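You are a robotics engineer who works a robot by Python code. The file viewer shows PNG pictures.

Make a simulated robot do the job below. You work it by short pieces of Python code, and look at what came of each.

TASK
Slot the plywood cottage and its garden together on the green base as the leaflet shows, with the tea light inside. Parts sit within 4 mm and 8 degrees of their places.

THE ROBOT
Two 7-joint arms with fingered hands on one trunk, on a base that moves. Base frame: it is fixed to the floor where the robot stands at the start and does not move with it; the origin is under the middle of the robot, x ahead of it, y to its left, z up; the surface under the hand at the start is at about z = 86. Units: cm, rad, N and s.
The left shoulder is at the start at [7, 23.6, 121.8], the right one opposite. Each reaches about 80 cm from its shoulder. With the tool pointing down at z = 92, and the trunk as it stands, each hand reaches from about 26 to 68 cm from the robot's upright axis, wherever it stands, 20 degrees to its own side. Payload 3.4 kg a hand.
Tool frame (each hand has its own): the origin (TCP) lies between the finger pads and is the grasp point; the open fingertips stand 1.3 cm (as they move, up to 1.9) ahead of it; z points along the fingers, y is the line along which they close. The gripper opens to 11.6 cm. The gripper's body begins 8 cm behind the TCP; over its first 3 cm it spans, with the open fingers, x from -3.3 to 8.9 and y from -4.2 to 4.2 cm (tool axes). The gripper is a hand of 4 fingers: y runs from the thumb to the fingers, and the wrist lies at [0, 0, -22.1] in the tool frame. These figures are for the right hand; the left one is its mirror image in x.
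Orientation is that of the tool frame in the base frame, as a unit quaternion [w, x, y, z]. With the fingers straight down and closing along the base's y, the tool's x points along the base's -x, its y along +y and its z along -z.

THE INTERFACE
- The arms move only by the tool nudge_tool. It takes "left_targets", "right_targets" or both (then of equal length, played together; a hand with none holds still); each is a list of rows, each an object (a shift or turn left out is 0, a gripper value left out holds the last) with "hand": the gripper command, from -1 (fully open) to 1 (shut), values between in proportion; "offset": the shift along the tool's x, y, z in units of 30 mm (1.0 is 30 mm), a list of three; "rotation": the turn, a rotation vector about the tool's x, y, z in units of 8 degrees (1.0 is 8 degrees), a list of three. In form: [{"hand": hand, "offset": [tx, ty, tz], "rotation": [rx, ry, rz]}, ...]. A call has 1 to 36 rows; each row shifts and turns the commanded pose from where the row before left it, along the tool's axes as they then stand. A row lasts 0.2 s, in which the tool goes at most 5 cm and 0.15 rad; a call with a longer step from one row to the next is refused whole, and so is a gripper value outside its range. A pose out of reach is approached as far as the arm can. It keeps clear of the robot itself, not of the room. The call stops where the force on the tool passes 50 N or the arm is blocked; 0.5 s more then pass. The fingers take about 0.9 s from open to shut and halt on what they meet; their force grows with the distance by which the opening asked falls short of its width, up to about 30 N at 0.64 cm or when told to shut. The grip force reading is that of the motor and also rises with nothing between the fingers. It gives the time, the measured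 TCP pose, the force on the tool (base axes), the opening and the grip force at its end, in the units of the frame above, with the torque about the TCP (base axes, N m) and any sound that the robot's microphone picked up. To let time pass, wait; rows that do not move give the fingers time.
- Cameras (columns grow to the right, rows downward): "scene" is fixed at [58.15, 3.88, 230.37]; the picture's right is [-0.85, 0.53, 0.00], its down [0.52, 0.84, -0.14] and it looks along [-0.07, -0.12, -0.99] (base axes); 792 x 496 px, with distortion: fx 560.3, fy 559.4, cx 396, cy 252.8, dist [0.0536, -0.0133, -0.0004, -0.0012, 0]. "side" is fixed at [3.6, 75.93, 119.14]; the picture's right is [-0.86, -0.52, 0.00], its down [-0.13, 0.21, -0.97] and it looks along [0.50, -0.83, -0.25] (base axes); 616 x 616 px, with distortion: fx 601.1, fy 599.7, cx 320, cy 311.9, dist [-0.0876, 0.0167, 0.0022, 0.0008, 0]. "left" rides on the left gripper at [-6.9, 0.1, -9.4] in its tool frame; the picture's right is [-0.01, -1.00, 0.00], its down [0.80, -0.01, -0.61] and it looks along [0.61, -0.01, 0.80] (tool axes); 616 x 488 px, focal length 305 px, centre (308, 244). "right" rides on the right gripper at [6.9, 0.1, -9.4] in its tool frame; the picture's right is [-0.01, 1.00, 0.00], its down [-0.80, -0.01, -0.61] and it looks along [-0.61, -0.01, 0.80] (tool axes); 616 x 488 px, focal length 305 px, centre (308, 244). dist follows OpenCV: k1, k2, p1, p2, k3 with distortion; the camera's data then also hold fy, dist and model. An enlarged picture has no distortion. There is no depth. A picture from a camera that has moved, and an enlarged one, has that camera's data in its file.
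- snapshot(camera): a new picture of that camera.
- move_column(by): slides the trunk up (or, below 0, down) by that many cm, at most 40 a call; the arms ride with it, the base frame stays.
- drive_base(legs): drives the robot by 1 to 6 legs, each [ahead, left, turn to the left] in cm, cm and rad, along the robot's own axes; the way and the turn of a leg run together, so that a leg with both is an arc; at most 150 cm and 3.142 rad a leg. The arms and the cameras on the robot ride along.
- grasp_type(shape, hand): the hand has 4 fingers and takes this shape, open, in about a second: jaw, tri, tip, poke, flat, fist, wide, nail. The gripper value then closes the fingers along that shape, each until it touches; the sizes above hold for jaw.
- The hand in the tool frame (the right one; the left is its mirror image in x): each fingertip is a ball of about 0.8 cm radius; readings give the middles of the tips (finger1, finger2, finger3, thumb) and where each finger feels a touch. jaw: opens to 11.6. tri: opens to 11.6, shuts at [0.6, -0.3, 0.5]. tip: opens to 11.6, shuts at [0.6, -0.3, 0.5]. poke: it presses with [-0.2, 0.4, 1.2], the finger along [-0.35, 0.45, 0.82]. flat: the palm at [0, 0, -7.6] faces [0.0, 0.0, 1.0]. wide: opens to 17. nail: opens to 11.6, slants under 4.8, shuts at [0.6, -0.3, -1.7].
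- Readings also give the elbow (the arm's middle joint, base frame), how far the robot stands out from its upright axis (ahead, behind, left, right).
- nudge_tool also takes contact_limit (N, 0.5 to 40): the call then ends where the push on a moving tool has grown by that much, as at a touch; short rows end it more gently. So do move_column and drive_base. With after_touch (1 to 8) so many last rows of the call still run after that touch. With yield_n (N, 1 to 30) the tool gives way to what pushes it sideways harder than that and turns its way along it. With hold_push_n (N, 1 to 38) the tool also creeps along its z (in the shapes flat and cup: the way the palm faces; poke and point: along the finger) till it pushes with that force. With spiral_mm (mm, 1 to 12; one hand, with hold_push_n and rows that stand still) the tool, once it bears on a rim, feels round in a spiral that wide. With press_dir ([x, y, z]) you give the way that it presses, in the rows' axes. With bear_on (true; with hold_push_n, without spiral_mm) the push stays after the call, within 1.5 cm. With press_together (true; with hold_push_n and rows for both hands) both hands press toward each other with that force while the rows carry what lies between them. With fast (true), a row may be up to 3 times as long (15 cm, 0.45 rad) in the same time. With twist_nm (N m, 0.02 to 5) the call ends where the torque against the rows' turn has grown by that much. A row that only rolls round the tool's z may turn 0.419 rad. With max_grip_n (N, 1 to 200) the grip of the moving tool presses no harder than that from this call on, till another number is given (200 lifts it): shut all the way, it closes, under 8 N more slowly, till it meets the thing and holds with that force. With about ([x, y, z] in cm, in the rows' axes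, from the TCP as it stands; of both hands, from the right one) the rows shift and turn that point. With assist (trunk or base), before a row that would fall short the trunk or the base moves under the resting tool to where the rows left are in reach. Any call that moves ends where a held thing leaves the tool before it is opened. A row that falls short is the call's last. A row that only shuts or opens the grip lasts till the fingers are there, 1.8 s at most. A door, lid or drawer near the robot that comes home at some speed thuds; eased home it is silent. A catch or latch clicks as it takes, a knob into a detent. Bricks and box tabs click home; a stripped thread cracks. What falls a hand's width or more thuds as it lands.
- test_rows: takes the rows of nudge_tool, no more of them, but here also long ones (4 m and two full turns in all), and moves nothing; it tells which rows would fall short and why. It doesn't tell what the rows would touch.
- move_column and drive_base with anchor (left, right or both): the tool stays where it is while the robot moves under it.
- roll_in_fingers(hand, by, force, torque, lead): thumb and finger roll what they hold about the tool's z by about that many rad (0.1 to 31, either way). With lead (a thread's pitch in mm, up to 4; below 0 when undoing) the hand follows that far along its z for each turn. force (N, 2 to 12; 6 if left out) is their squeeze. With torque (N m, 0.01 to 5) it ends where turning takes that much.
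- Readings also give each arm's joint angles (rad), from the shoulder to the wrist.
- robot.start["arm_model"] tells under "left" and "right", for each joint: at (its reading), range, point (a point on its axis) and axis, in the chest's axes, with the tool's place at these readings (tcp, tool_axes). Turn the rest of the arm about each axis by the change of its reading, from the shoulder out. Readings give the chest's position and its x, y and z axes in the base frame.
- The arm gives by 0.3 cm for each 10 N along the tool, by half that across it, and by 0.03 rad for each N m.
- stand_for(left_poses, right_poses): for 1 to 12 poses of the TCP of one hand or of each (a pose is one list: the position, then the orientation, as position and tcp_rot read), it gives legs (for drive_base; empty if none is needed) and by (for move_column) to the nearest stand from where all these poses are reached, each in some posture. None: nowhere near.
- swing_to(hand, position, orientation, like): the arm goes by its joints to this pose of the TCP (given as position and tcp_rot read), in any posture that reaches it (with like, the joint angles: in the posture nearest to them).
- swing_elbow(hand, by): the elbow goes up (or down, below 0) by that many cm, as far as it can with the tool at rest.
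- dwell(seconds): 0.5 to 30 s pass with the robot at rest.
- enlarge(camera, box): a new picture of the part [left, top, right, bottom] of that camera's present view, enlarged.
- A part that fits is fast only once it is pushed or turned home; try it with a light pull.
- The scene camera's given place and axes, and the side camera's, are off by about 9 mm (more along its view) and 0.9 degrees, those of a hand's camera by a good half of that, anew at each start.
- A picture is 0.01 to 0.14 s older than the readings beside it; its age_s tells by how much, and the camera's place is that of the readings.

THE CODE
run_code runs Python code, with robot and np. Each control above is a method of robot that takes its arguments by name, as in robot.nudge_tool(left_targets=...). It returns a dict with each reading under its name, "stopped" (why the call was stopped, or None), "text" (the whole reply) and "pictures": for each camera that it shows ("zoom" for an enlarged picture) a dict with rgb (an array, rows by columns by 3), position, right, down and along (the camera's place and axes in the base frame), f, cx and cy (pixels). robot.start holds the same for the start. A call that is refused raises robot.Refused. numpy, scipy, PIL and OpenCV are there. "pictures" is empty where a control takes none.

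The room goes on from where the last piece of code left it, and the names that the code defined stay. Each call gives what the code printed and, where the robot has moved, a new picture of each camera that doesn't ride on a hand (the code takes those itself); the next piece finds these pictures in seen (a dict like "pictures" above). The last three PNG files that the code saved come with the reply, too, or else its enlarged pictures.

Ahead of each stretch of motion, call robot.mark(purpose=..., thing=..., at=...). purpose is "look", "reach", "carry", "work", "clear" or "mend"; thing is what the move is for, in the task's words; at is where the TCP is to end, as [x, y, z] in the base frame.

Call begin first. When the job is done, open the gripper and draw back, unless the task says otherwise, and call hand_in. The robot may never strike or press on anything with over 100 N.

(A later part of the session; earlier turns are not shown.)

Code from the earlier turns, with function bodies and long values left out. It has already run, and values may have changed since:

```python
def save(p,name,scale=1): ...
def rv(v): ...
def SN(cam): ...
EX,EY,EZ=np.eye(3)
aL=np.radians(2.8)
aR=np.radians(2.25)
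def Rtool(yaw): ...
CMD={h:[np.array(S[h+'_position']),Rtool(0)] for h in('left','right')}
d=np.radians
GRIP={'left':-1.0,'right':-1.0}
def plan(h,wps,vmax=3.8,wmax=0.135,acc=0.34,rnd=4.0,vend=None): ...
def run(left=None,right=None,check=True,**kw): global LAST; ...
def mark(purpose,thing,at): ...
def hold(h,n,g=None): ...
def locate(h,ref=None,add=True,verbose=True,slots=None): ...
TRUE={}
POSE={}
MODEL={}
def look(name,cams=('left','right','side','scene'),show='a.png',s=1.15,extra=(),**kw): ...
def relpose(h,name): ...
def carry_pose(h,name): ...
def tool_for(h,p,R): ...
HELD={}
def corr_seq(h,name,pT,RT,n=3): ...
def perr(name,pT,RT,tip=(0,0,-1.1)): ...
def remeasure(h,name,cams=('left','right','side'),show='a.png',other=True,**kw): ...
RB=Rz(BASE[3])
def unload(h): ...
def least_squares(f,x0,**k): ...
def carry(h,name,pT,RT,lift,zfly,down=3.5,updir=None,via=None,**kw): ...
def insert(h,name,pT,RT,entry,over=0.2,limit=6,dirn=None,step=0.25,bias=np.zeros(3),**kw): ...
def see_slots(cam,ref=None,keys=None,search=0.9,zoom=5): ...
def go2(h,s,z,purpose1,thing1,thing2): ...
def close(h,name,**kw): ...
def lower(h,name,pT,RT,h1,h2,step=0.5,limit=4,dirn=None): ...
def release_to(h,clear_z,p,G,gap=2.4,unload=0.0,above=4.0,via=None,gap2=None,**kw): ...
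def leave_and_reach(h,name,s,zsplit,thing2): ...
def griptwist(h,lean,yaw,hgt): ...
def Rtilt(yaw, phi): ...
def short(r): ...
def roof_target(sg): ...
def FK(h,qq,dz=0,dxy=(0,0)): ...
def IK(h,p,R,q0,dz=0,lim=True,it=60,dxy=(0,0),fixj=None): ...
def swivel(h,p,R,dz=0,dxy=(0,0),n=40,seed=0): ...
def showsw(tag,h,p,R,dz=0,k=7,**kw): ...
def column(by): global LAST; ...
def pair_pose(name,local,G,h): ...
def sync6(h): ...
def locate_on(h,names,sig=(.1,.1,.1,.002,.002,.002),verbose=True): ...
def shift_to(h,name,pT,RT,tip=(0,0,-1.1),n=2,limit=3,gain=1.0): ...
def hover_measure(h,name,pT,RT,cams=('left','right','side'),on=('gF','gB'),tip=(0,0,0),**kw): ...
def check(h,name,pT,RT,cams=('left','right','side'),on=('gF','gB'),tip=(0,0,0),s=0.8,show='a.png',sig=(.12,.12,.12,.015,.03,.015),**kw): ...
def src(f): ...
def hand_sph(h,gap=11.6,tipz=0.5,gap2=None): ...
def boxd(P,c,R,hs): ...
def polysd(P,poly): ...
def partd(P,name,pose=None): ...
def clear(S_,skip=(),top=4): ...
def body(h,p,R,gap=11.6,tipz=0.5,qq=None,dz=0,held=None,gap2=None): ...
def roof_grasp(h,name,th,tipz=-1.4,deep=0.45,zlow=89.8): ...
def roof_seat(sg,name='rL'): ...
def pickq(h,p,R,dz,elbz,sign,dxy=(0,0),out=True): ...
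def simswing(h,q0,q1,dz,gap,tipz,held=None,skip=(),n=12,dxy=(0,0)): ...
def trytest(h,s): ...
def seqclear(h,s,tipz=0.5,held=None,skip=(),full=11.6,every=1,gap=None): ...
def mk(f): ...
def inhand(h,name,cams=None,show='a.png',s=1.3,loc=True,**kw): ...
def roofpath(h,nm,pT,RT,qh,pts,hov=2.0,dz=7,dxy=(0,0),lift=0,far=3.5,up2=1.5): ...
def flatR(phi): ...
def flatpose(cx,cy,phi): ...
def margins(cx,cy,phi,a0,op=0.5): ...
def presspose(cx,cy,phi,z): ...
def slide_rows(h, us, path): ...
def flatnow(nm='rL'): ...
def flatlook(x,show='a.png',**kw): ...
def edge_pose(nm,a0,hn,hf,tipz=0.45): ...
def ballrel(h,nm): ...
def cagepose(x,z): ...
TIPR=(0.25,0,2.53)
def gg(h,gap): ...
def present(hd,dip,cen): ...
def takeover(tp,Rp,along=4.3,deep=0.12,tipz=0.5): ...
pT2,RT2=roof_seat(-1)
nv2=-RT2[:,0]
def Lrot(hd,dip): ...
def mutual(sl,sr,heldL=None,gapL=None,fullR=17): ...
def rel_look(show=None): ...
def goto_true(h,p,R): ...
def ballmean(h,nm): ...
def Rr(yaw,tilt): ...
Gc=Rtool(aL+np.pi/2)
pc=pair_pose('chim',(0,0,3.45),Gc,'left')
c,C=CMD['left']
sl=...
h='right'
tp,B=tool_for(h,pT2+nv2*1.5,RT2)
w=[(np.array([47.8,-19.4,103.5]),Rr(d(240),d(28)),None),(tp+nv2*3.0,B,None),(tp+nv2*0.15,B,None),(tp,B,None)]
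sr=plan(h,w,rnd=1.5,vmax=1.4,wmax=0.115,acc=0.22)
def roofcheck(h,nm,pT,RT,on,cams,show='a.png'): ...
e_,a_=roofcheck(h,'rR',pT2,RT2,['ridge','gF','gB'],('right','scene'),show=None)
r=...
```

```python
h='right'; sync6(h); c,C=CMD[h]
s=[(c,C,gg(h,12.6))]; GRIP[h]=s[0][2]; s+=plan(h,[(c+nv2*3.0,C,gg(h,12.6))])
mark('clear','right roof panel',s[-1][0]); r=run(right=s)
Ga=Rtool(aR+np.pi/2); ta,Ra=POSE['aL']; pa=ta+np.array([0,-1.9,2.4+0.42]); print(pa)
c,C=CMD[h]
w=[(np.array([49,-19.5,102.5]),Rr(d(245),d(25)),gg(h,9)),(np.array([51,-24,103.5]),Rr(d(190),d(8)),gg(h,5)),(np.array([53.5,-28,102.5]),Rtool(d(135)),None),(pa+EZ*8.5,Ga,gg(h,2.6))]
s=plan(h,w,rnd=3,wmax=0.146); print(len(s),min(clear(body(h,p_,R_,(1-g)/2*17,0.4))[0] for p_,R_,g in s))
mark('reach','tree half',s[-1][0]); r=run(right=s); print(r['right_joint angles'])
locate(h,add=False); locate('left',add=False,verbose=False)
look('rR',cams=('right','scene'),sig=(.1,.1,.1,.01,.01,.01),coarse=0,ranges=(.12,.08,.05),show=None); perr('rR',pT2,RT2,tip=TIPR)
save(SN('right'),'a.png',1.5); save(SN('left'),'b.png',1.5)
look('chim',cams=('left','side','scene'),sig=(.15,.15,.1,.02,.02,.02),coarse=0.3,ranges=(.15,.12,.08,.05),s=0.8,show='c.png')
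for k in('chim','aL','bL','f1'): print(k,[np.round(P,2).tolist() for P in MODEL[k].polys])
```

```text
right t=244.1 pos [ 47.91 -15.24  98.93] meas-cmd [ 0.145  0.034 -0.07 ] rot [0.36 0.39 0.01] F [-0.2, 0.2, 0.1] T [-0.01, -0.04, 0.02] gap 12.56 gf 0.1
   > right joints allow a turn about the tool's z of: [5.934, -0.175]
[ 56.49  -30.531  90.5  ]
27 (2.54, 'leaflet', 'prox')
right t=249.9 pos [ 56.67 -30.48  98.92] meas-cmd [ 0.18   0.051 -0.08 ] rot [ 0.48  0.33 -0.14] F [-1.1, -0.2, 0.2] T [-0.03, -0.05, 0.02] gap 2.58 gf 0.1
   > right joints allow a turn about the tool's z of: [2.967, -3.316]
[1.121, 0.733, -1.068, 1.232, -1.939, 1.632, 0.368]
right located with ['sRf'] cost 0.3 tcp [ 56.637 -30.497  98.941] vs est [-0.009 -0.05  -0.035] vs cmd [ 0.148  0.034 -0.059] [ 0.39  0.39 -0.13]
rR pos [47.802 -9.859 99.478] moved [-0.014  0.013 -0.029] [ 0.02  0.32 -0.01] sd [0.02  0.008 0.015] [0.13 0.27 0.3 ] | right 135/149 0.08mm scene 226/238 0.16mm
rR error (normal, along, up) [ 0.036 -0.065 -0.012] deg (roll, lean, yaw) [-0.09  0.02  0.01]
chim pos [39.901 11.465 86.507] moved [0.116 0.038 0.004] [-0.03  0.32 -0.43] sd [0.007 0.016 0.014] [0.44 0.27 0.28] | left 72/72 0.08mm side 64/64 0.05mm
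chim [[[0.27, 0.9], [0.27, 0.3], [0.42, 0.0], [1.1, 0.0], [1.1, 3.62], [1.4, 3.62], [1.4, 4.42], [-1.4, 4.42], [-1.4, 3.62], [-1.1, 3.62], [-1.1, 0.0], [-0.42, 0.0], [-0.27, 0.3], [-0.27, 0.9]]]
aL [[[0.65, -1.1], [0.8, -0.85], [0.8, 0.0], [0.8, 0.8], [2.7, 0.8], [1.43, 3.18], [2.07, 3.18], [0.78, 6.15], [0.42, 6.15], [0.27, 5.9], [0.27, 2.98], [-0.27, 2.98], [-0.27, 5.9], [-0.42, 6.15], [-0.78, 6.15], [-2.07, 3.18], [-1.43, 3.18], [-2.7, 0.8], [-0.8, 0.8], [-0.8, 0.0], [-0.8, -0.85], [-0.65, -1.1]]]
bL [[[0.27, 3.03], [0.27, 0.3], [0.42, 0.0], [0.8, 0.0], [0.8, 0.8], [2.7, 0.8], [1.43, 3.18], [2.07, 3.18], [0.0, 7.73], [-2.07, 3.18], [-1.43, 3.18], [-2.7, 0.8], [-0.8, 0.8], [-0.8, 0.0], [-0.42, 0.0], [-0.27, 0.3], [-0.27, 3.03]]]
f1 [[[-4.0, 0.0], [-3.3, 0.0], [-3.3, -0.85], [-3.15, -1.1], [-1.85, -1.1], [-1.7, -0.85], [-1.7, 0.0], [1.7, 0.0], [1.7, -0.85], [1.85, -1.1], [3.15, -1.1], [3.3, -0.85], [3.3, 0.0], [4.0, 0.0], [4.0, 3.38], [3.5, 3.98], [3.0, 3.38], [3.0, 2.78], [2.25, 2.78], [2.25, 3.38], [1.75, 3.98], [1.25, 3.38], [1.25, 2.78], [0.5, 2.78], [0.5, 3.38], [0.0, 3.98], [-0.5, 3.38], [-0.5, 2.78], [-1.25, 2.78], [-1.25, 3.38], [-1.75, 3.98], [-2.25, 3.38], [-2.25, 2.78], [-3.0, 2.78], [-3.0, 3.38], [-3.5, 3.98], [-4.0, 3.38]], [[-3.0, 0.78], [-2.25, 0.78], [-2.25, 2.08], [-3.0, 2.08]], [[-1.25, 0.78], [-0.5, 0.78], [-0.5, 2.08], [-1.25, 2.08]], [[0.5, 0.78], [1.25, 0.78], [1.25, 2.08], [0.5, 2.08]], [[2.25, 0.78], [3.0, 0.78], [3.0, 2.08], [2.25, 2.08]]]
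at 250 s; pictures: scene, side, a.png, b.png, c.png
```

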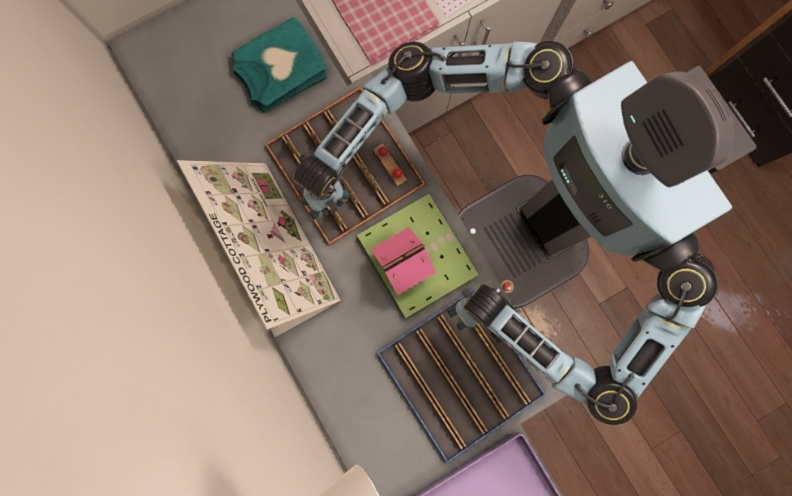

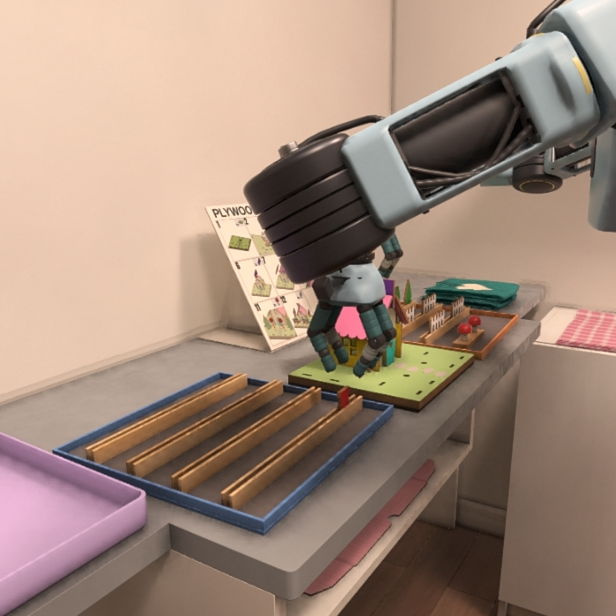

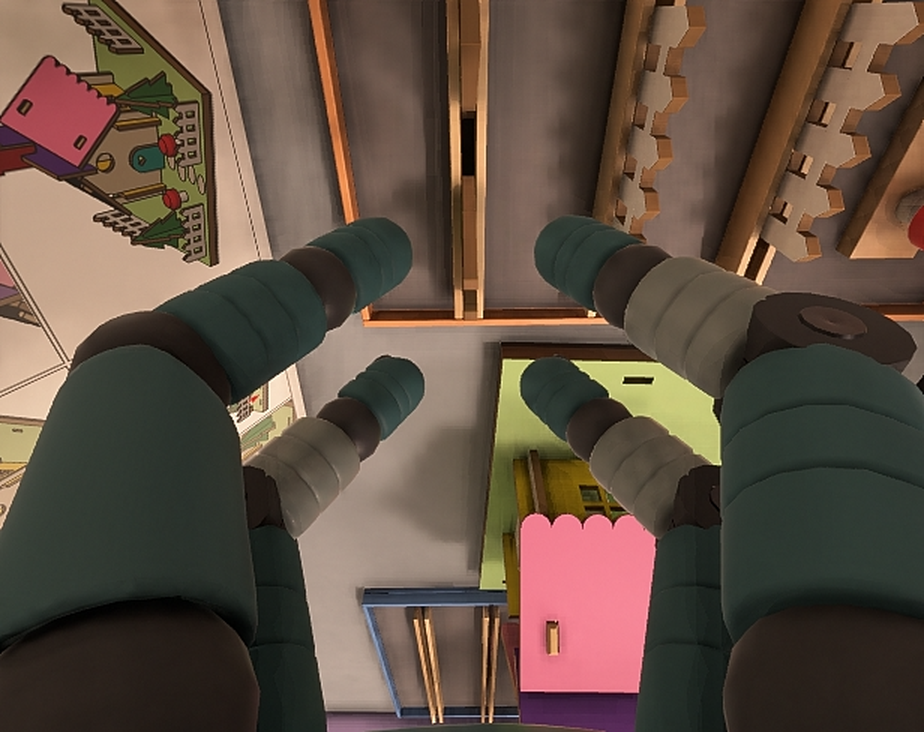

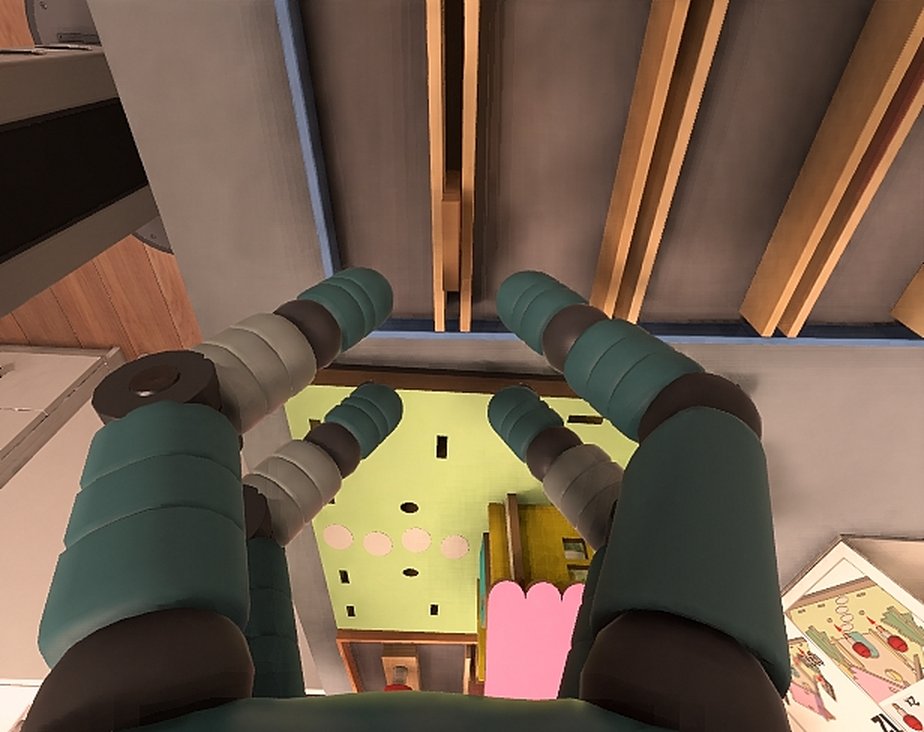

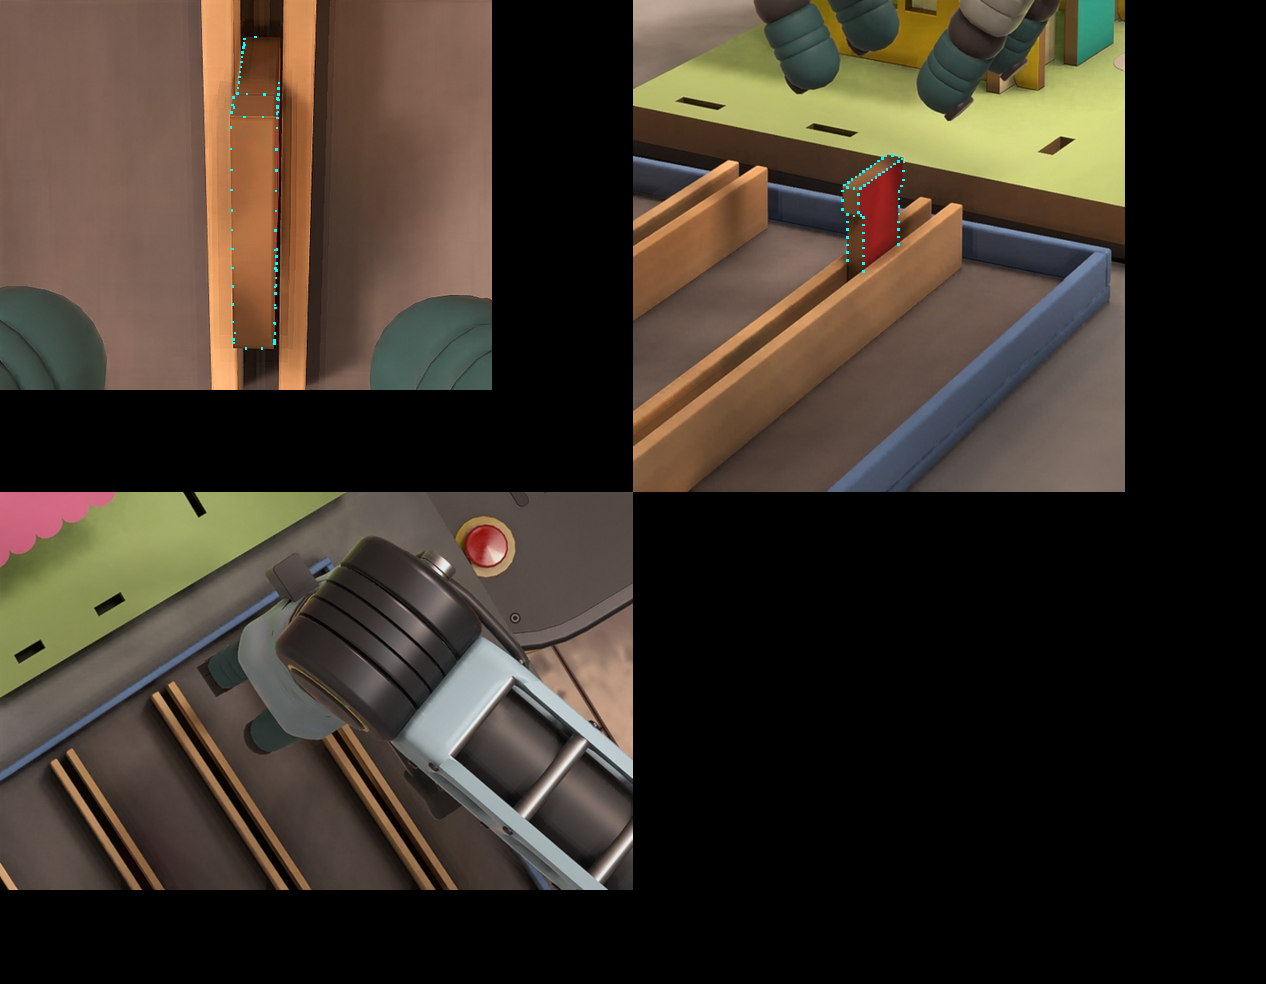

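```python
h='left'; Gc=Rtool(aL+np.pi/2); pc=pair_pose('chim',(0,0,3.5),Gc,h)+EZ*0.1
s=plan(h,[(pc,Gc,gg(h,2.0))],vmax=1.8); mark('reach','chimney',pc); r=run(left=s)
locate(h,add=False); look('chim',cams=('left','side'),sig=(.1,.1,.1,.02,.02,.02),coarse=0,ranges=(.12,.08,.05),show=None); ballrel(h,'chim')
t,T=TRUE[h]; b=POSE['chim'][1].T@(t+T@np.array([-1.9,0,0.42])-POSE['chim'][0]); print(b)
c,C=CMD[h]; c2=c-POSE['chim'][1]@np.array([b[0],b[1],0])*0.8
r=run(left=[(c2,C,gg(h,1.2)),(c2,C,1.0)],max_grip_n=10)
if r['left_gripper_force']<8: r=run(left=hold(h,1,1.0))
print(r['left_fingertips']); locate(h,add=False,verbose=False)
look('chim',cams=('left','side'),sig=(.1,.1,.1,.03,.04,.04),coarse=0,ranges=(.12,.08,.05),s=1.2); HELD[h]=relpose(h,'chim'); print(HELD[h])
```

```text
left t=251.4 pos [40.09  9.53 90.53] meas-cmd [ 0.091 -0.043  0.003] rot [ 0.08  0.08 -0.05] F [-0.1, 0.5, 0.2] T [-0.03, -0.05, 0.01] gap 2.01 gf 0.0
   > left joints allow a turn about the tool's z of: [4.363, -2.269]
left located with ['fRo', 'tR', 'tL', 'mR', 'mL'] cost 0.4 tcp [40.068  9.543 90.57 ] vs est [-0.022  0.014  0.003] vs cmd [ 0.069 -0.03   0.043] [-0.03  0.16 -0.15]
chim pos [39.904 11.465 86.514] moved [-0.001  0.002  0.007] [-0.06 -0.09  0.03] sd [0.007 0.019 0.013] [0.49 0.25 0.28] | left 71/71 0.06mm side 59/59 0.05mm
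balls in panel frame [[-1.61, -0.05, 3.53], [-1.64, -3.8, 3.6], [1.89, -3.77, 3.62], [1.94, -0.13, 3.5]]
[ 0.075 -0.037  3.635]
left t=253.5 pos [40.06  9.64 90.45] meas-cmd [ 0.122  0.04  -0.077] rot [ 0.08  0.08 -0.05] F [0.2, 0.0, -0.2] T [0.0, 0.0, 0.01] gap 0.0 gf 10.0
   > left_touch: [[-1.83, 0.36, 0.49], -, -, [-1.8, -0.22, 0.49]]
   > left joints allow a turn about the tool's z of: [4.363, -2.269]
[[-1.93, 0.76, 0.47], [1.89, 0.53, 0.42], [1.85, -0.53, 0.39], [-1.77, -0.69, 0.35]]
chim pos [39.931 11.47  86.546] moved [-0.011  0.004  0.032] [ 0.   -0.99 -0.42] sd [0.008 0.014 0.013] [0.39 0.25 0.33] | left 60/60 0.05mm side 43/43 0.05mm
(array([-1.849, -0.026,  3.97 ]), array([[ 0.01 , -1.   , -0.002],
       [-1.   , -0.01 ,  0.019],
       [-0.019,  0.002, -1.   ]]))
at 253 s; pictures: scene, side, a.png
```

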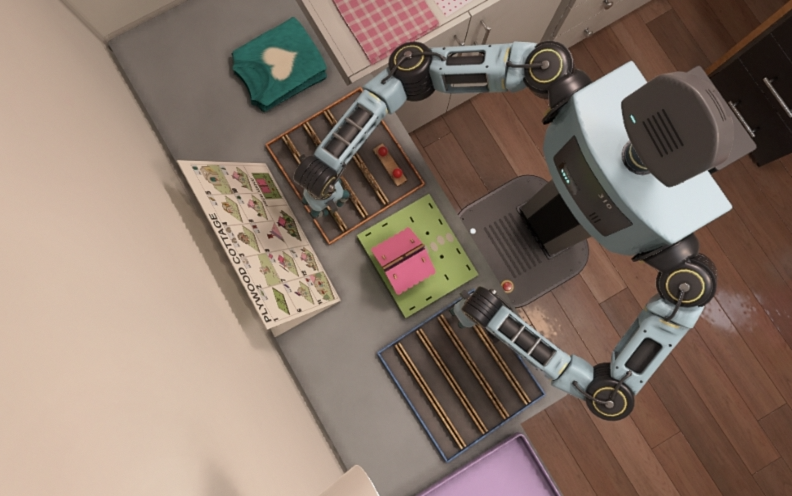

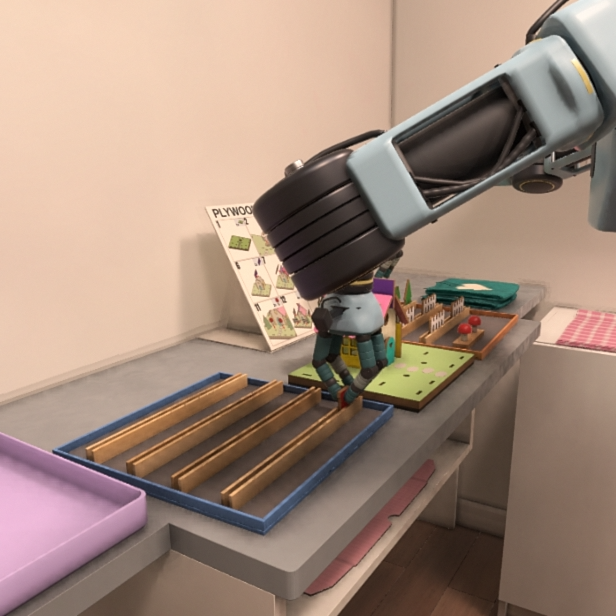

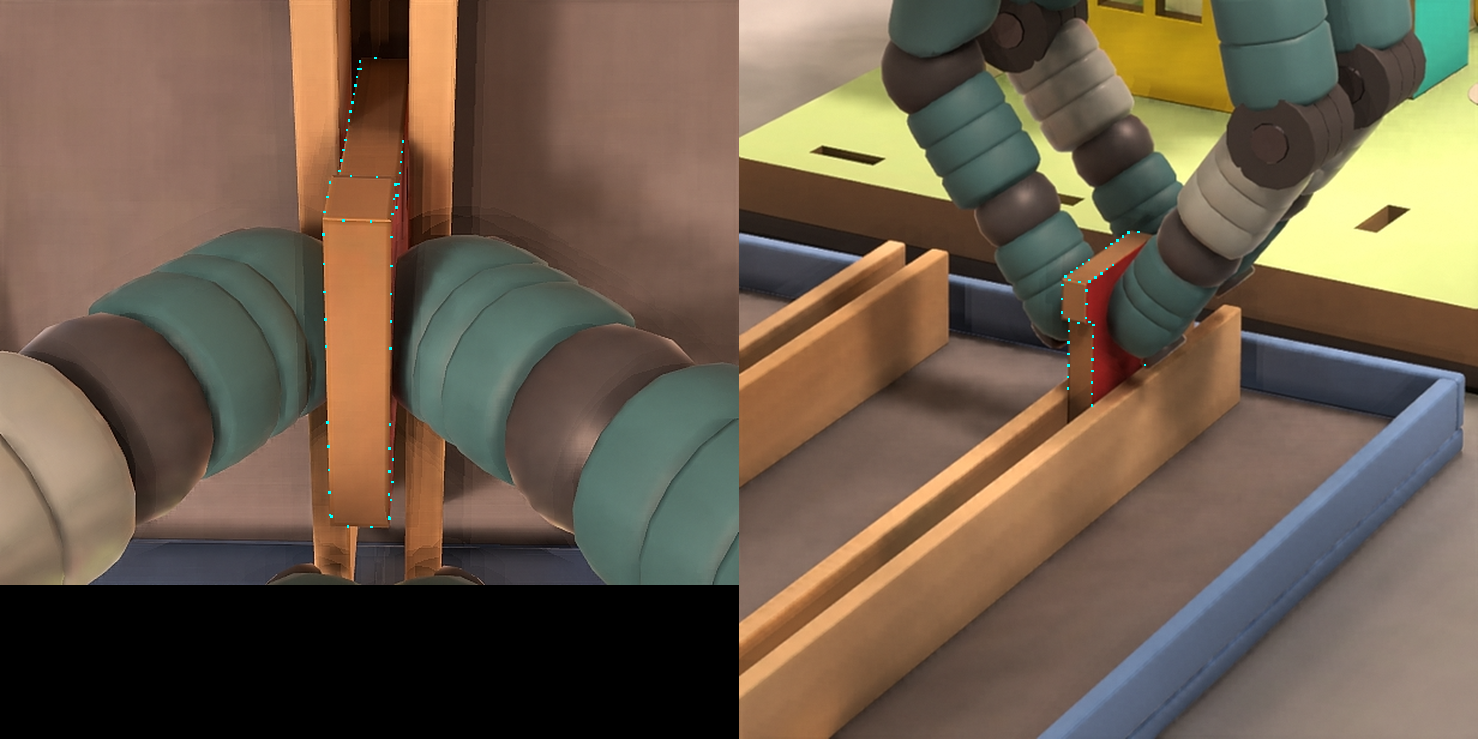

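```python
nm='chim'; tr,Rr_=POSE['ridge']; pC=tr+Rr_[:,2]*(3.7-0.9); RC=RB.copy(); print(pC)
c,C=CMD[h]; tp,TT=tool_for(h,pC+EZ*2.5,RC)
w=[(c+EZ*4.5,C,None),(np.array([41.5,6,104]),None,None),(np.array([46,-5,109.3]),None,None),(tp+EZ*1.8,TT,None),(tp+EZ*0.25,TT,None),(tp,TT,None)]
s=plan(h,w,rnd=4); print(len(s),sorted(clear(body(h,p_,R_,0,0.42,held=nm),skip=(nm,))[0] for p_,R_,g in s[2:])[:6])
mark('carry','chimney',tp); r=run(left=s)
def meas_part(h,nm,pT,RT,cams,on=(),tip=(0,0,0),show='a.png',s=0.85,sig=(.12,.12,.12,.03,.03,.03),coarse=0,other=True):
    locate(h,add=False); carry_pose(h,nm)
    if on: locate_on(h,list(on),sig=(.06,.06,.06,.0012,.0012,.0012)); carry_pose(h,nm)
    o='right' if h=='left' else 'left'
    if o in cams: locate(o,add=False,verbose=False)
    look(nm,cams=cams,coarse=coarse,sig=sig,ranges=(.15,.12,.08,.05),s=s,show=show); HELD[h]=relpose(h,nm); return perr(nm,pT,RT,tip=tip)
meas_part(h,nm,pC,RC,('left','side','right'),on=('ridge','rL'))
save(SN('left'),'b.png',1.4)
```

```text
[ 47.876  -9.253 100.272]
14 [(0.78, 'ridge', 'held'), (1.09, 'ridge', 'held'), (2.07, 'ridge', 'held'), (2.68, 'ridge', 'held'), (3.08, 'railL3', 'held'), (3.8, 'ridge', 'held')]
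left t=257.5 pos [ 48.   -11.31 106.64] meas-cmd [ 0.06  -0.199 -0.097] rot [ 0.03 -0.1   0.14] F [-0.2, -0.1, -0.4] T [0.02, 0.0, -0.01] gap 0.0 gf 9.5
   > left_touch: [[-1.86, 0.33, 0.49], -, -, [-1.8, -0.27, 0.49]]
   > left joints allow a turn about the tool's z of: [4.014, -1.92]
left located with ['fRo', 'fRi', 'fLi', 'mL'] cost 0.6 tcp [ 47.989 -11.334 106.634] vs est [-0.019  0.001 -0.044] vs cmd [ 0.049 -0.222 -0.104] [-0.04 -0.01  0.11]
left on parts: moved [ 0.009  0.    -0.01 ] [0.   0.01 0.01] n [138, 185] cost 1.7 tcp [ 47.999 -11.333 106.623] vs cmd [ 0.058 -0.222 -0.114]
chim pos [ 47.988  -9.473 102.706] moved [0.032 0.006 0.05 ] [-0.03 -0.68 -0.09] sd [0.006 0.014 0.013] [0.4  0.18 0.31] | left 79/79 0.03mm side 77/77 0.08mm
chim error (normal, along, up) [ 0.113 -0.22   2.435] deg (roll, lean, yaw) [-0.07 -0.68  0.04]
at 257 s; pictures: scene, side, a.png, b.png
```

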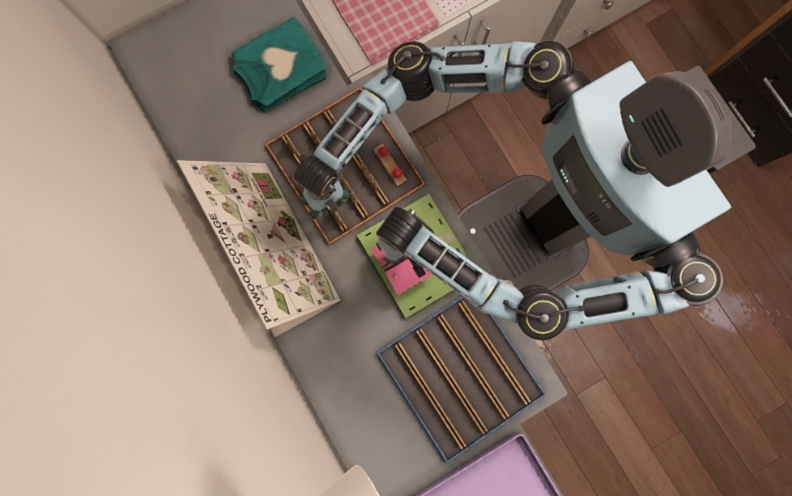

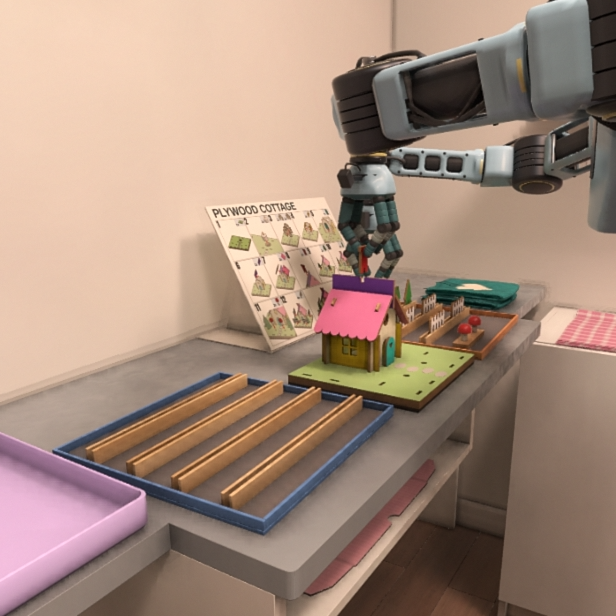

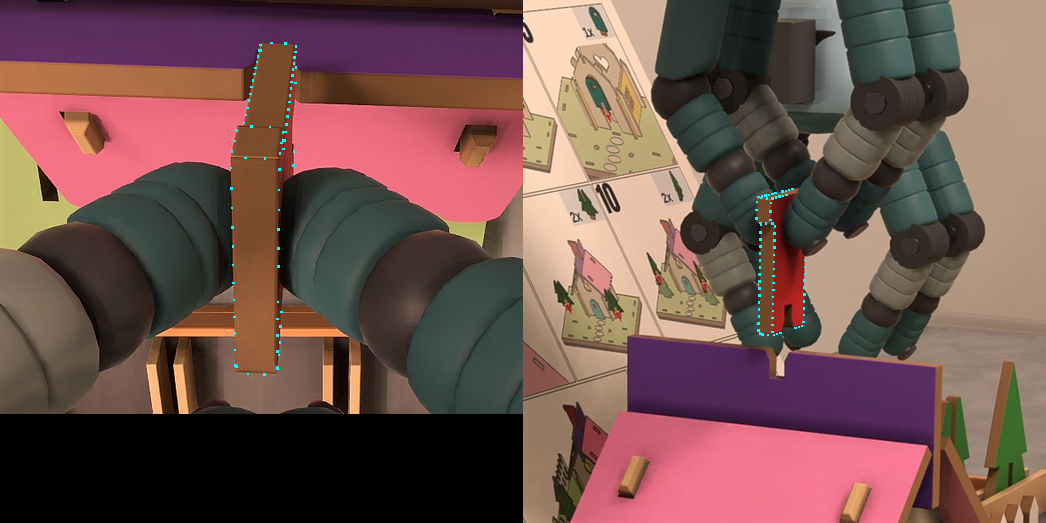

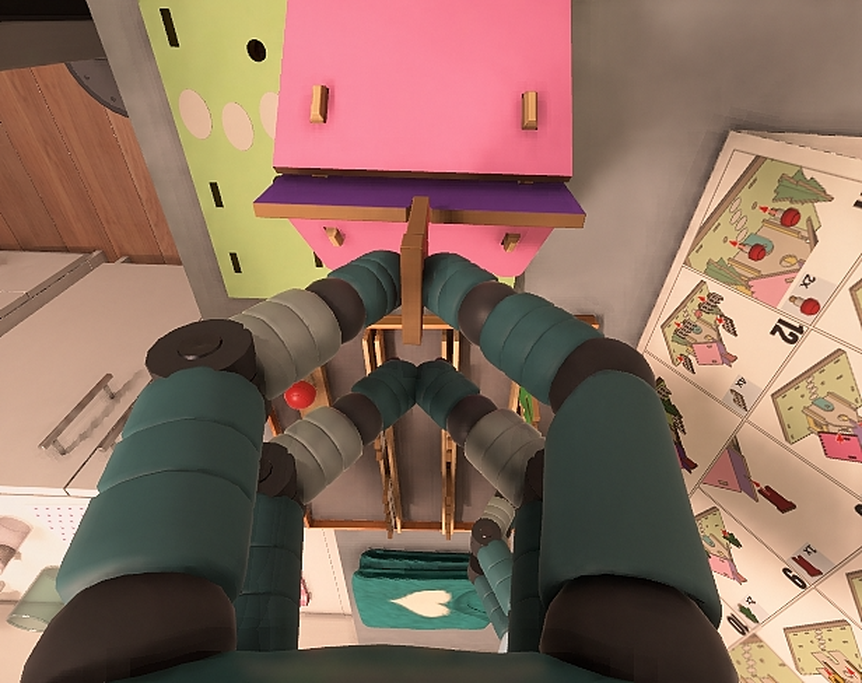

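```python
r=lower(h,nm,pC,RC,2.05,1.2,step=0.3,limit=3)
e_,a_=meas_part(h,nm,pC,RC,('left','side'),on=('ridge','rL'),show=None)
if not r['stopped'] and abs(e_[0])<0.15 and abs(e_[1])<0.15:
    r=insert(h,nm,pC,RC,min(e_[2],1.1),over=0.25,limit=4,step=0.22)
    meas_part(h,nm,pC,RC,('left','side'),on=('ridge','rL'),s=1.2)
```

```text
left t=258.9 pos [ 47.86 -11.1  105.37] meas-cmd [-0.013 -0.204 -0.13 ] rot [ 0.03 -0.04 -0.31] F [1.0, 0.5, -0.1] T [0.05, 0.01, -0.02] gap 0.0 gf 10.1
   > left_touch: [[-1.9, 0.33, 0.44], -, -, [-1.85, -0.24, 0.41]]
   > left joints allow a turn about the tool's z of: [4.014, -1.92]
left located with ['fRo', 'fRi', 'fLi', 'mL'] cost 0.4 tcp [ 47.871 -11.075 105.459] vs est [-0.036 -0.008  0.027] vs cmd [-0.002 -0.179 -0.041] [-0.05  0.06 -0.28]
left on parts: moved [ 0.009 -0.001 -0.014] [0.   0.01 0.01] n [133, 188] cost 1.6 tcp [ 47.88  -11.076 105.444] vs cmd [ 0.007 -0.18  -0.055]
chim pos [ 47.836  -9.217 101.521] moved [-0.    -0.007 -0.009] [ 0.06 -0.07 -0.05] sd [0.006 0.014 0.013] [0.43 0.18 0.32] | left 78/78 0.05mm side 70/71 0.06mm
chim error (normal, along, up) [-0.04   0.036  1.25 ] deg (roll, lean, yaw) [ 0.04 -0.01 -0.45]
left t=261.6 pos [ 47.95 -11.11 104.17] meas-cmd [ 0.022 -0.181  0.168] rot [ 0.24  0.11 -0.27] F [0.0, -0.9, 0.6] T [0.03, -0.02, 0.02] gap 0.01 gf 9.7
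STOPPED: stopped in row 9 (left hand): the force on the tool changed by as much as was asked; the commanded pose now lies on the row's line, as far along as the tool got
   > left_touch: [[-1.89, 0.28, 0.37], -, -, [-1.84, -0.17, 0.34]]
   > left joints allow a turn about the tool's z of: [4.014, -1.92]
   > stopped in row 9 (left hand): the force on the tool changed by as much as was asked; the commanded pose now lies on the row's line, as far along as the tool got
left located with ['fRo', 'fRi', 'fLi', 'mL'] cost 0.5 tcp [ 47.973 -11.055 104.276] vs est [-0.026  0.044  0.001] vs cmd [ 0.045 -0.126  0.275] [ 0.17  0.12 -0.26]
left on parts: moved [-0.029 -0.003 -0.005] [ 0.01 -0.   -0.  ] n [108, 186] cost 3.8 tcp [ 47.944 -11.057 104.271] vs cmd [ 0.016 -0.128  0.269]
chim pos [ 47.888  -9.171 100.362] moved [0.016 0.026 0.008] [-0.3   0.21 -0.15] sd [0.007 0.015 0.015] [0.51 0.21 0.36] | left 78/79 0.05mm side 68/69 0.08mm
chim error (normal, along, up) [0.012 0.082 0.09 ] deg (roll, lean, yaw) [-0.06  0.26 -0.14]
at 262 s; pictures: scene, side, a.png
```

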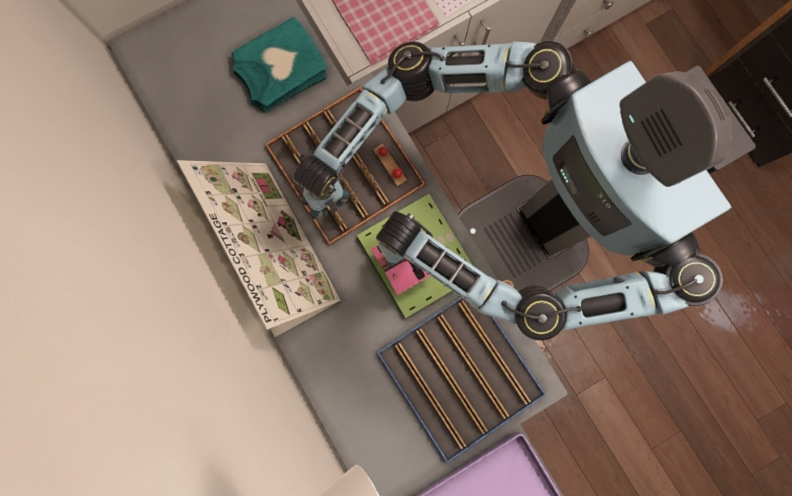

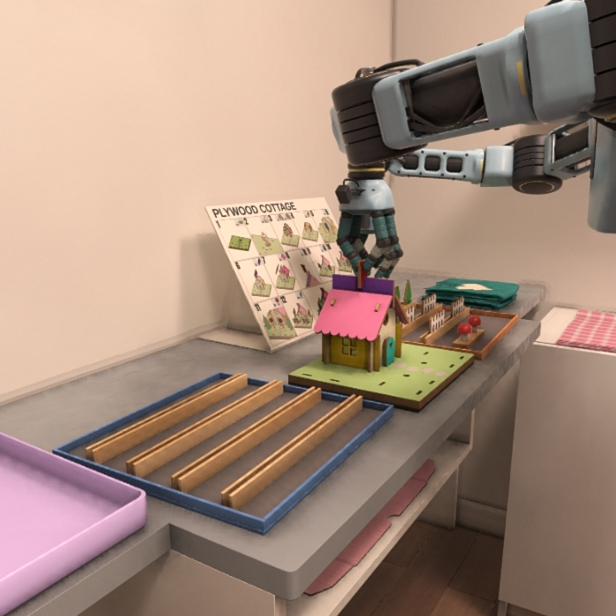

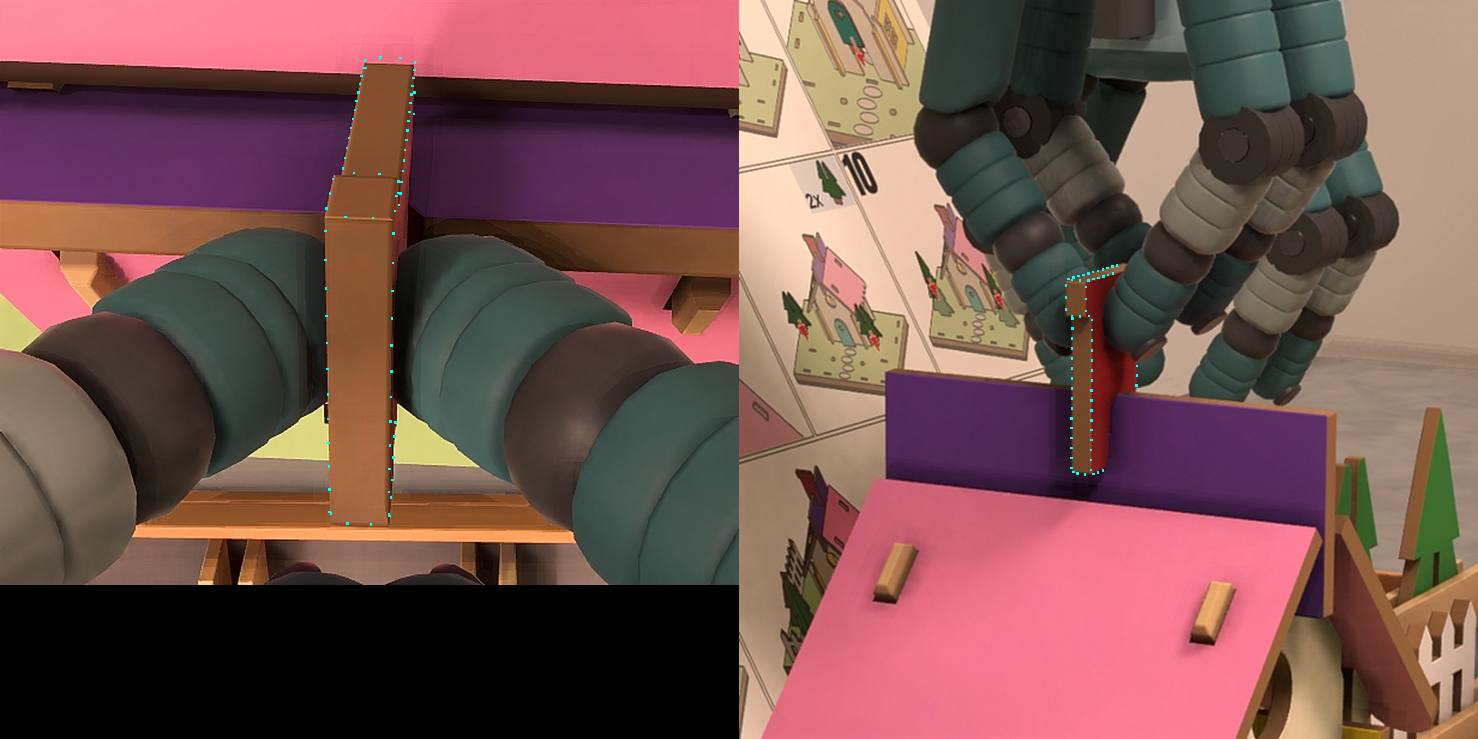

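```python
h='left'; sync6(h); c,C=CMD[h]
s=[(c,C,gg(h,2.2))]; GRIP[h]=s[0][2]
pk=np.array([46,24,107.]); Gk=rv([-d(10),0,0])@Rtool(d(80))
s+=plan(h,[(c+EZ*3.6,C,gg(h,2.2)),(c+np.array([0,5,6]),None,gg(h,4)),(pk,Gk,gg(h,12))],rnd=2.5)
print(sorted(clear(body(h,p_,R_,(1-g)/2*17,0.42))[0] for p_,R_,g in s)[:5])
mark('clear','chimney',pk); r=run(left=s); print(r['left_elbow'])
locate('left',add=False); locate('right',add=False)
look('chim',cams=('left','side','scene'),sig=(.1,.1,.1,.02,.02,.02),coarse=0,ranges=(.12,.08,.05),s=0.8,show='a.png'); perr('chim',pC,RC,tip=(0,0,0))
for k,sh in(('aL','b.png'),('bL','c.png')):
    look(k,cams=('right','left','side','scene'),sig=(.15,.4,.15,.01,.02,.01),coarse=0.6,ranges=(.15,.15,.12,.08,.05),s=0.8,show=sh)
```

```text
[(0.82, 'chim', 'distal'), (0.83, 'chim', 'distal'), (1.3, 'chim', 'distal'), (3.17, 'chim', 'distal'), (4.52, 'chim', 'distal')]
left t=266.8 pos [ 45.99  23.96 106.82] meas-cmd [-0.01 -0.04 -0.18] rot [0.23 0.05 0.06] F [0.4, 0.8, 0.3] T [-0.02, 0.03, 0.02] gap 11.95 gf 0.0
   > left joints allow a turn about the tool's z of: [3.491, -2.269]
[21.86, 46.41, 124.49]
left located with ['fRo', 'fRi', 'fLi', 'fLo', 'tL', 'mR', 'mL', 'sLb', 'sLf'] cost 0.8 tcp [ 46.066  23.995 106.873] vs est [0.062 0.04  0.015] vs cmd [ 0.066 -0.005 -0.127] [0.02 0.13 0.03]
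right located with [] cost 0.0 tcp [ 56.583 -30.476  99.01 ] vs est [0. 0. 0.] vs cmd [0.093 0.055 0.01 ] [ 0.24  0.36 -0.29]
chim pos [ 47.876  -9.241 100.347] moved [-0.014 -0.067 -0.015] [-0.07 -0.05  0.02] sd [0.006 0.015 0.011] [0.35 0.2  0.29] | left 97/98 0.06mm side 87/88 0.08mm scene 19/40 0.24mm
chim error (normal, along, up) [0.    0.012 0.075] deg (roll, lean, yaw) [-0.13  0.21 -0.12]
aL pos [ 56.454 -28.624  87.663] moved [-0.034  0.017 -0.017] [-0.19  0.04 -0.3 ] sd [0.005 0.029 0.016] [0.42 0.14 0.16] | right 124/124 0.05mm left 72/73 0.16mm scene 82/110 0.20mm
bL pos [ 56.737 -35.923  86.574] moved [-0.04   0.006 -0.006] [-0.03 -0.02  0.08] sd [0.011 0.024 0.023] [0.35 0.19 0.41] | right 91/91 0.03mm left 7/7 0.10mm
at 267 s; pictures: scene, side, a.png, b.png, c.png
```

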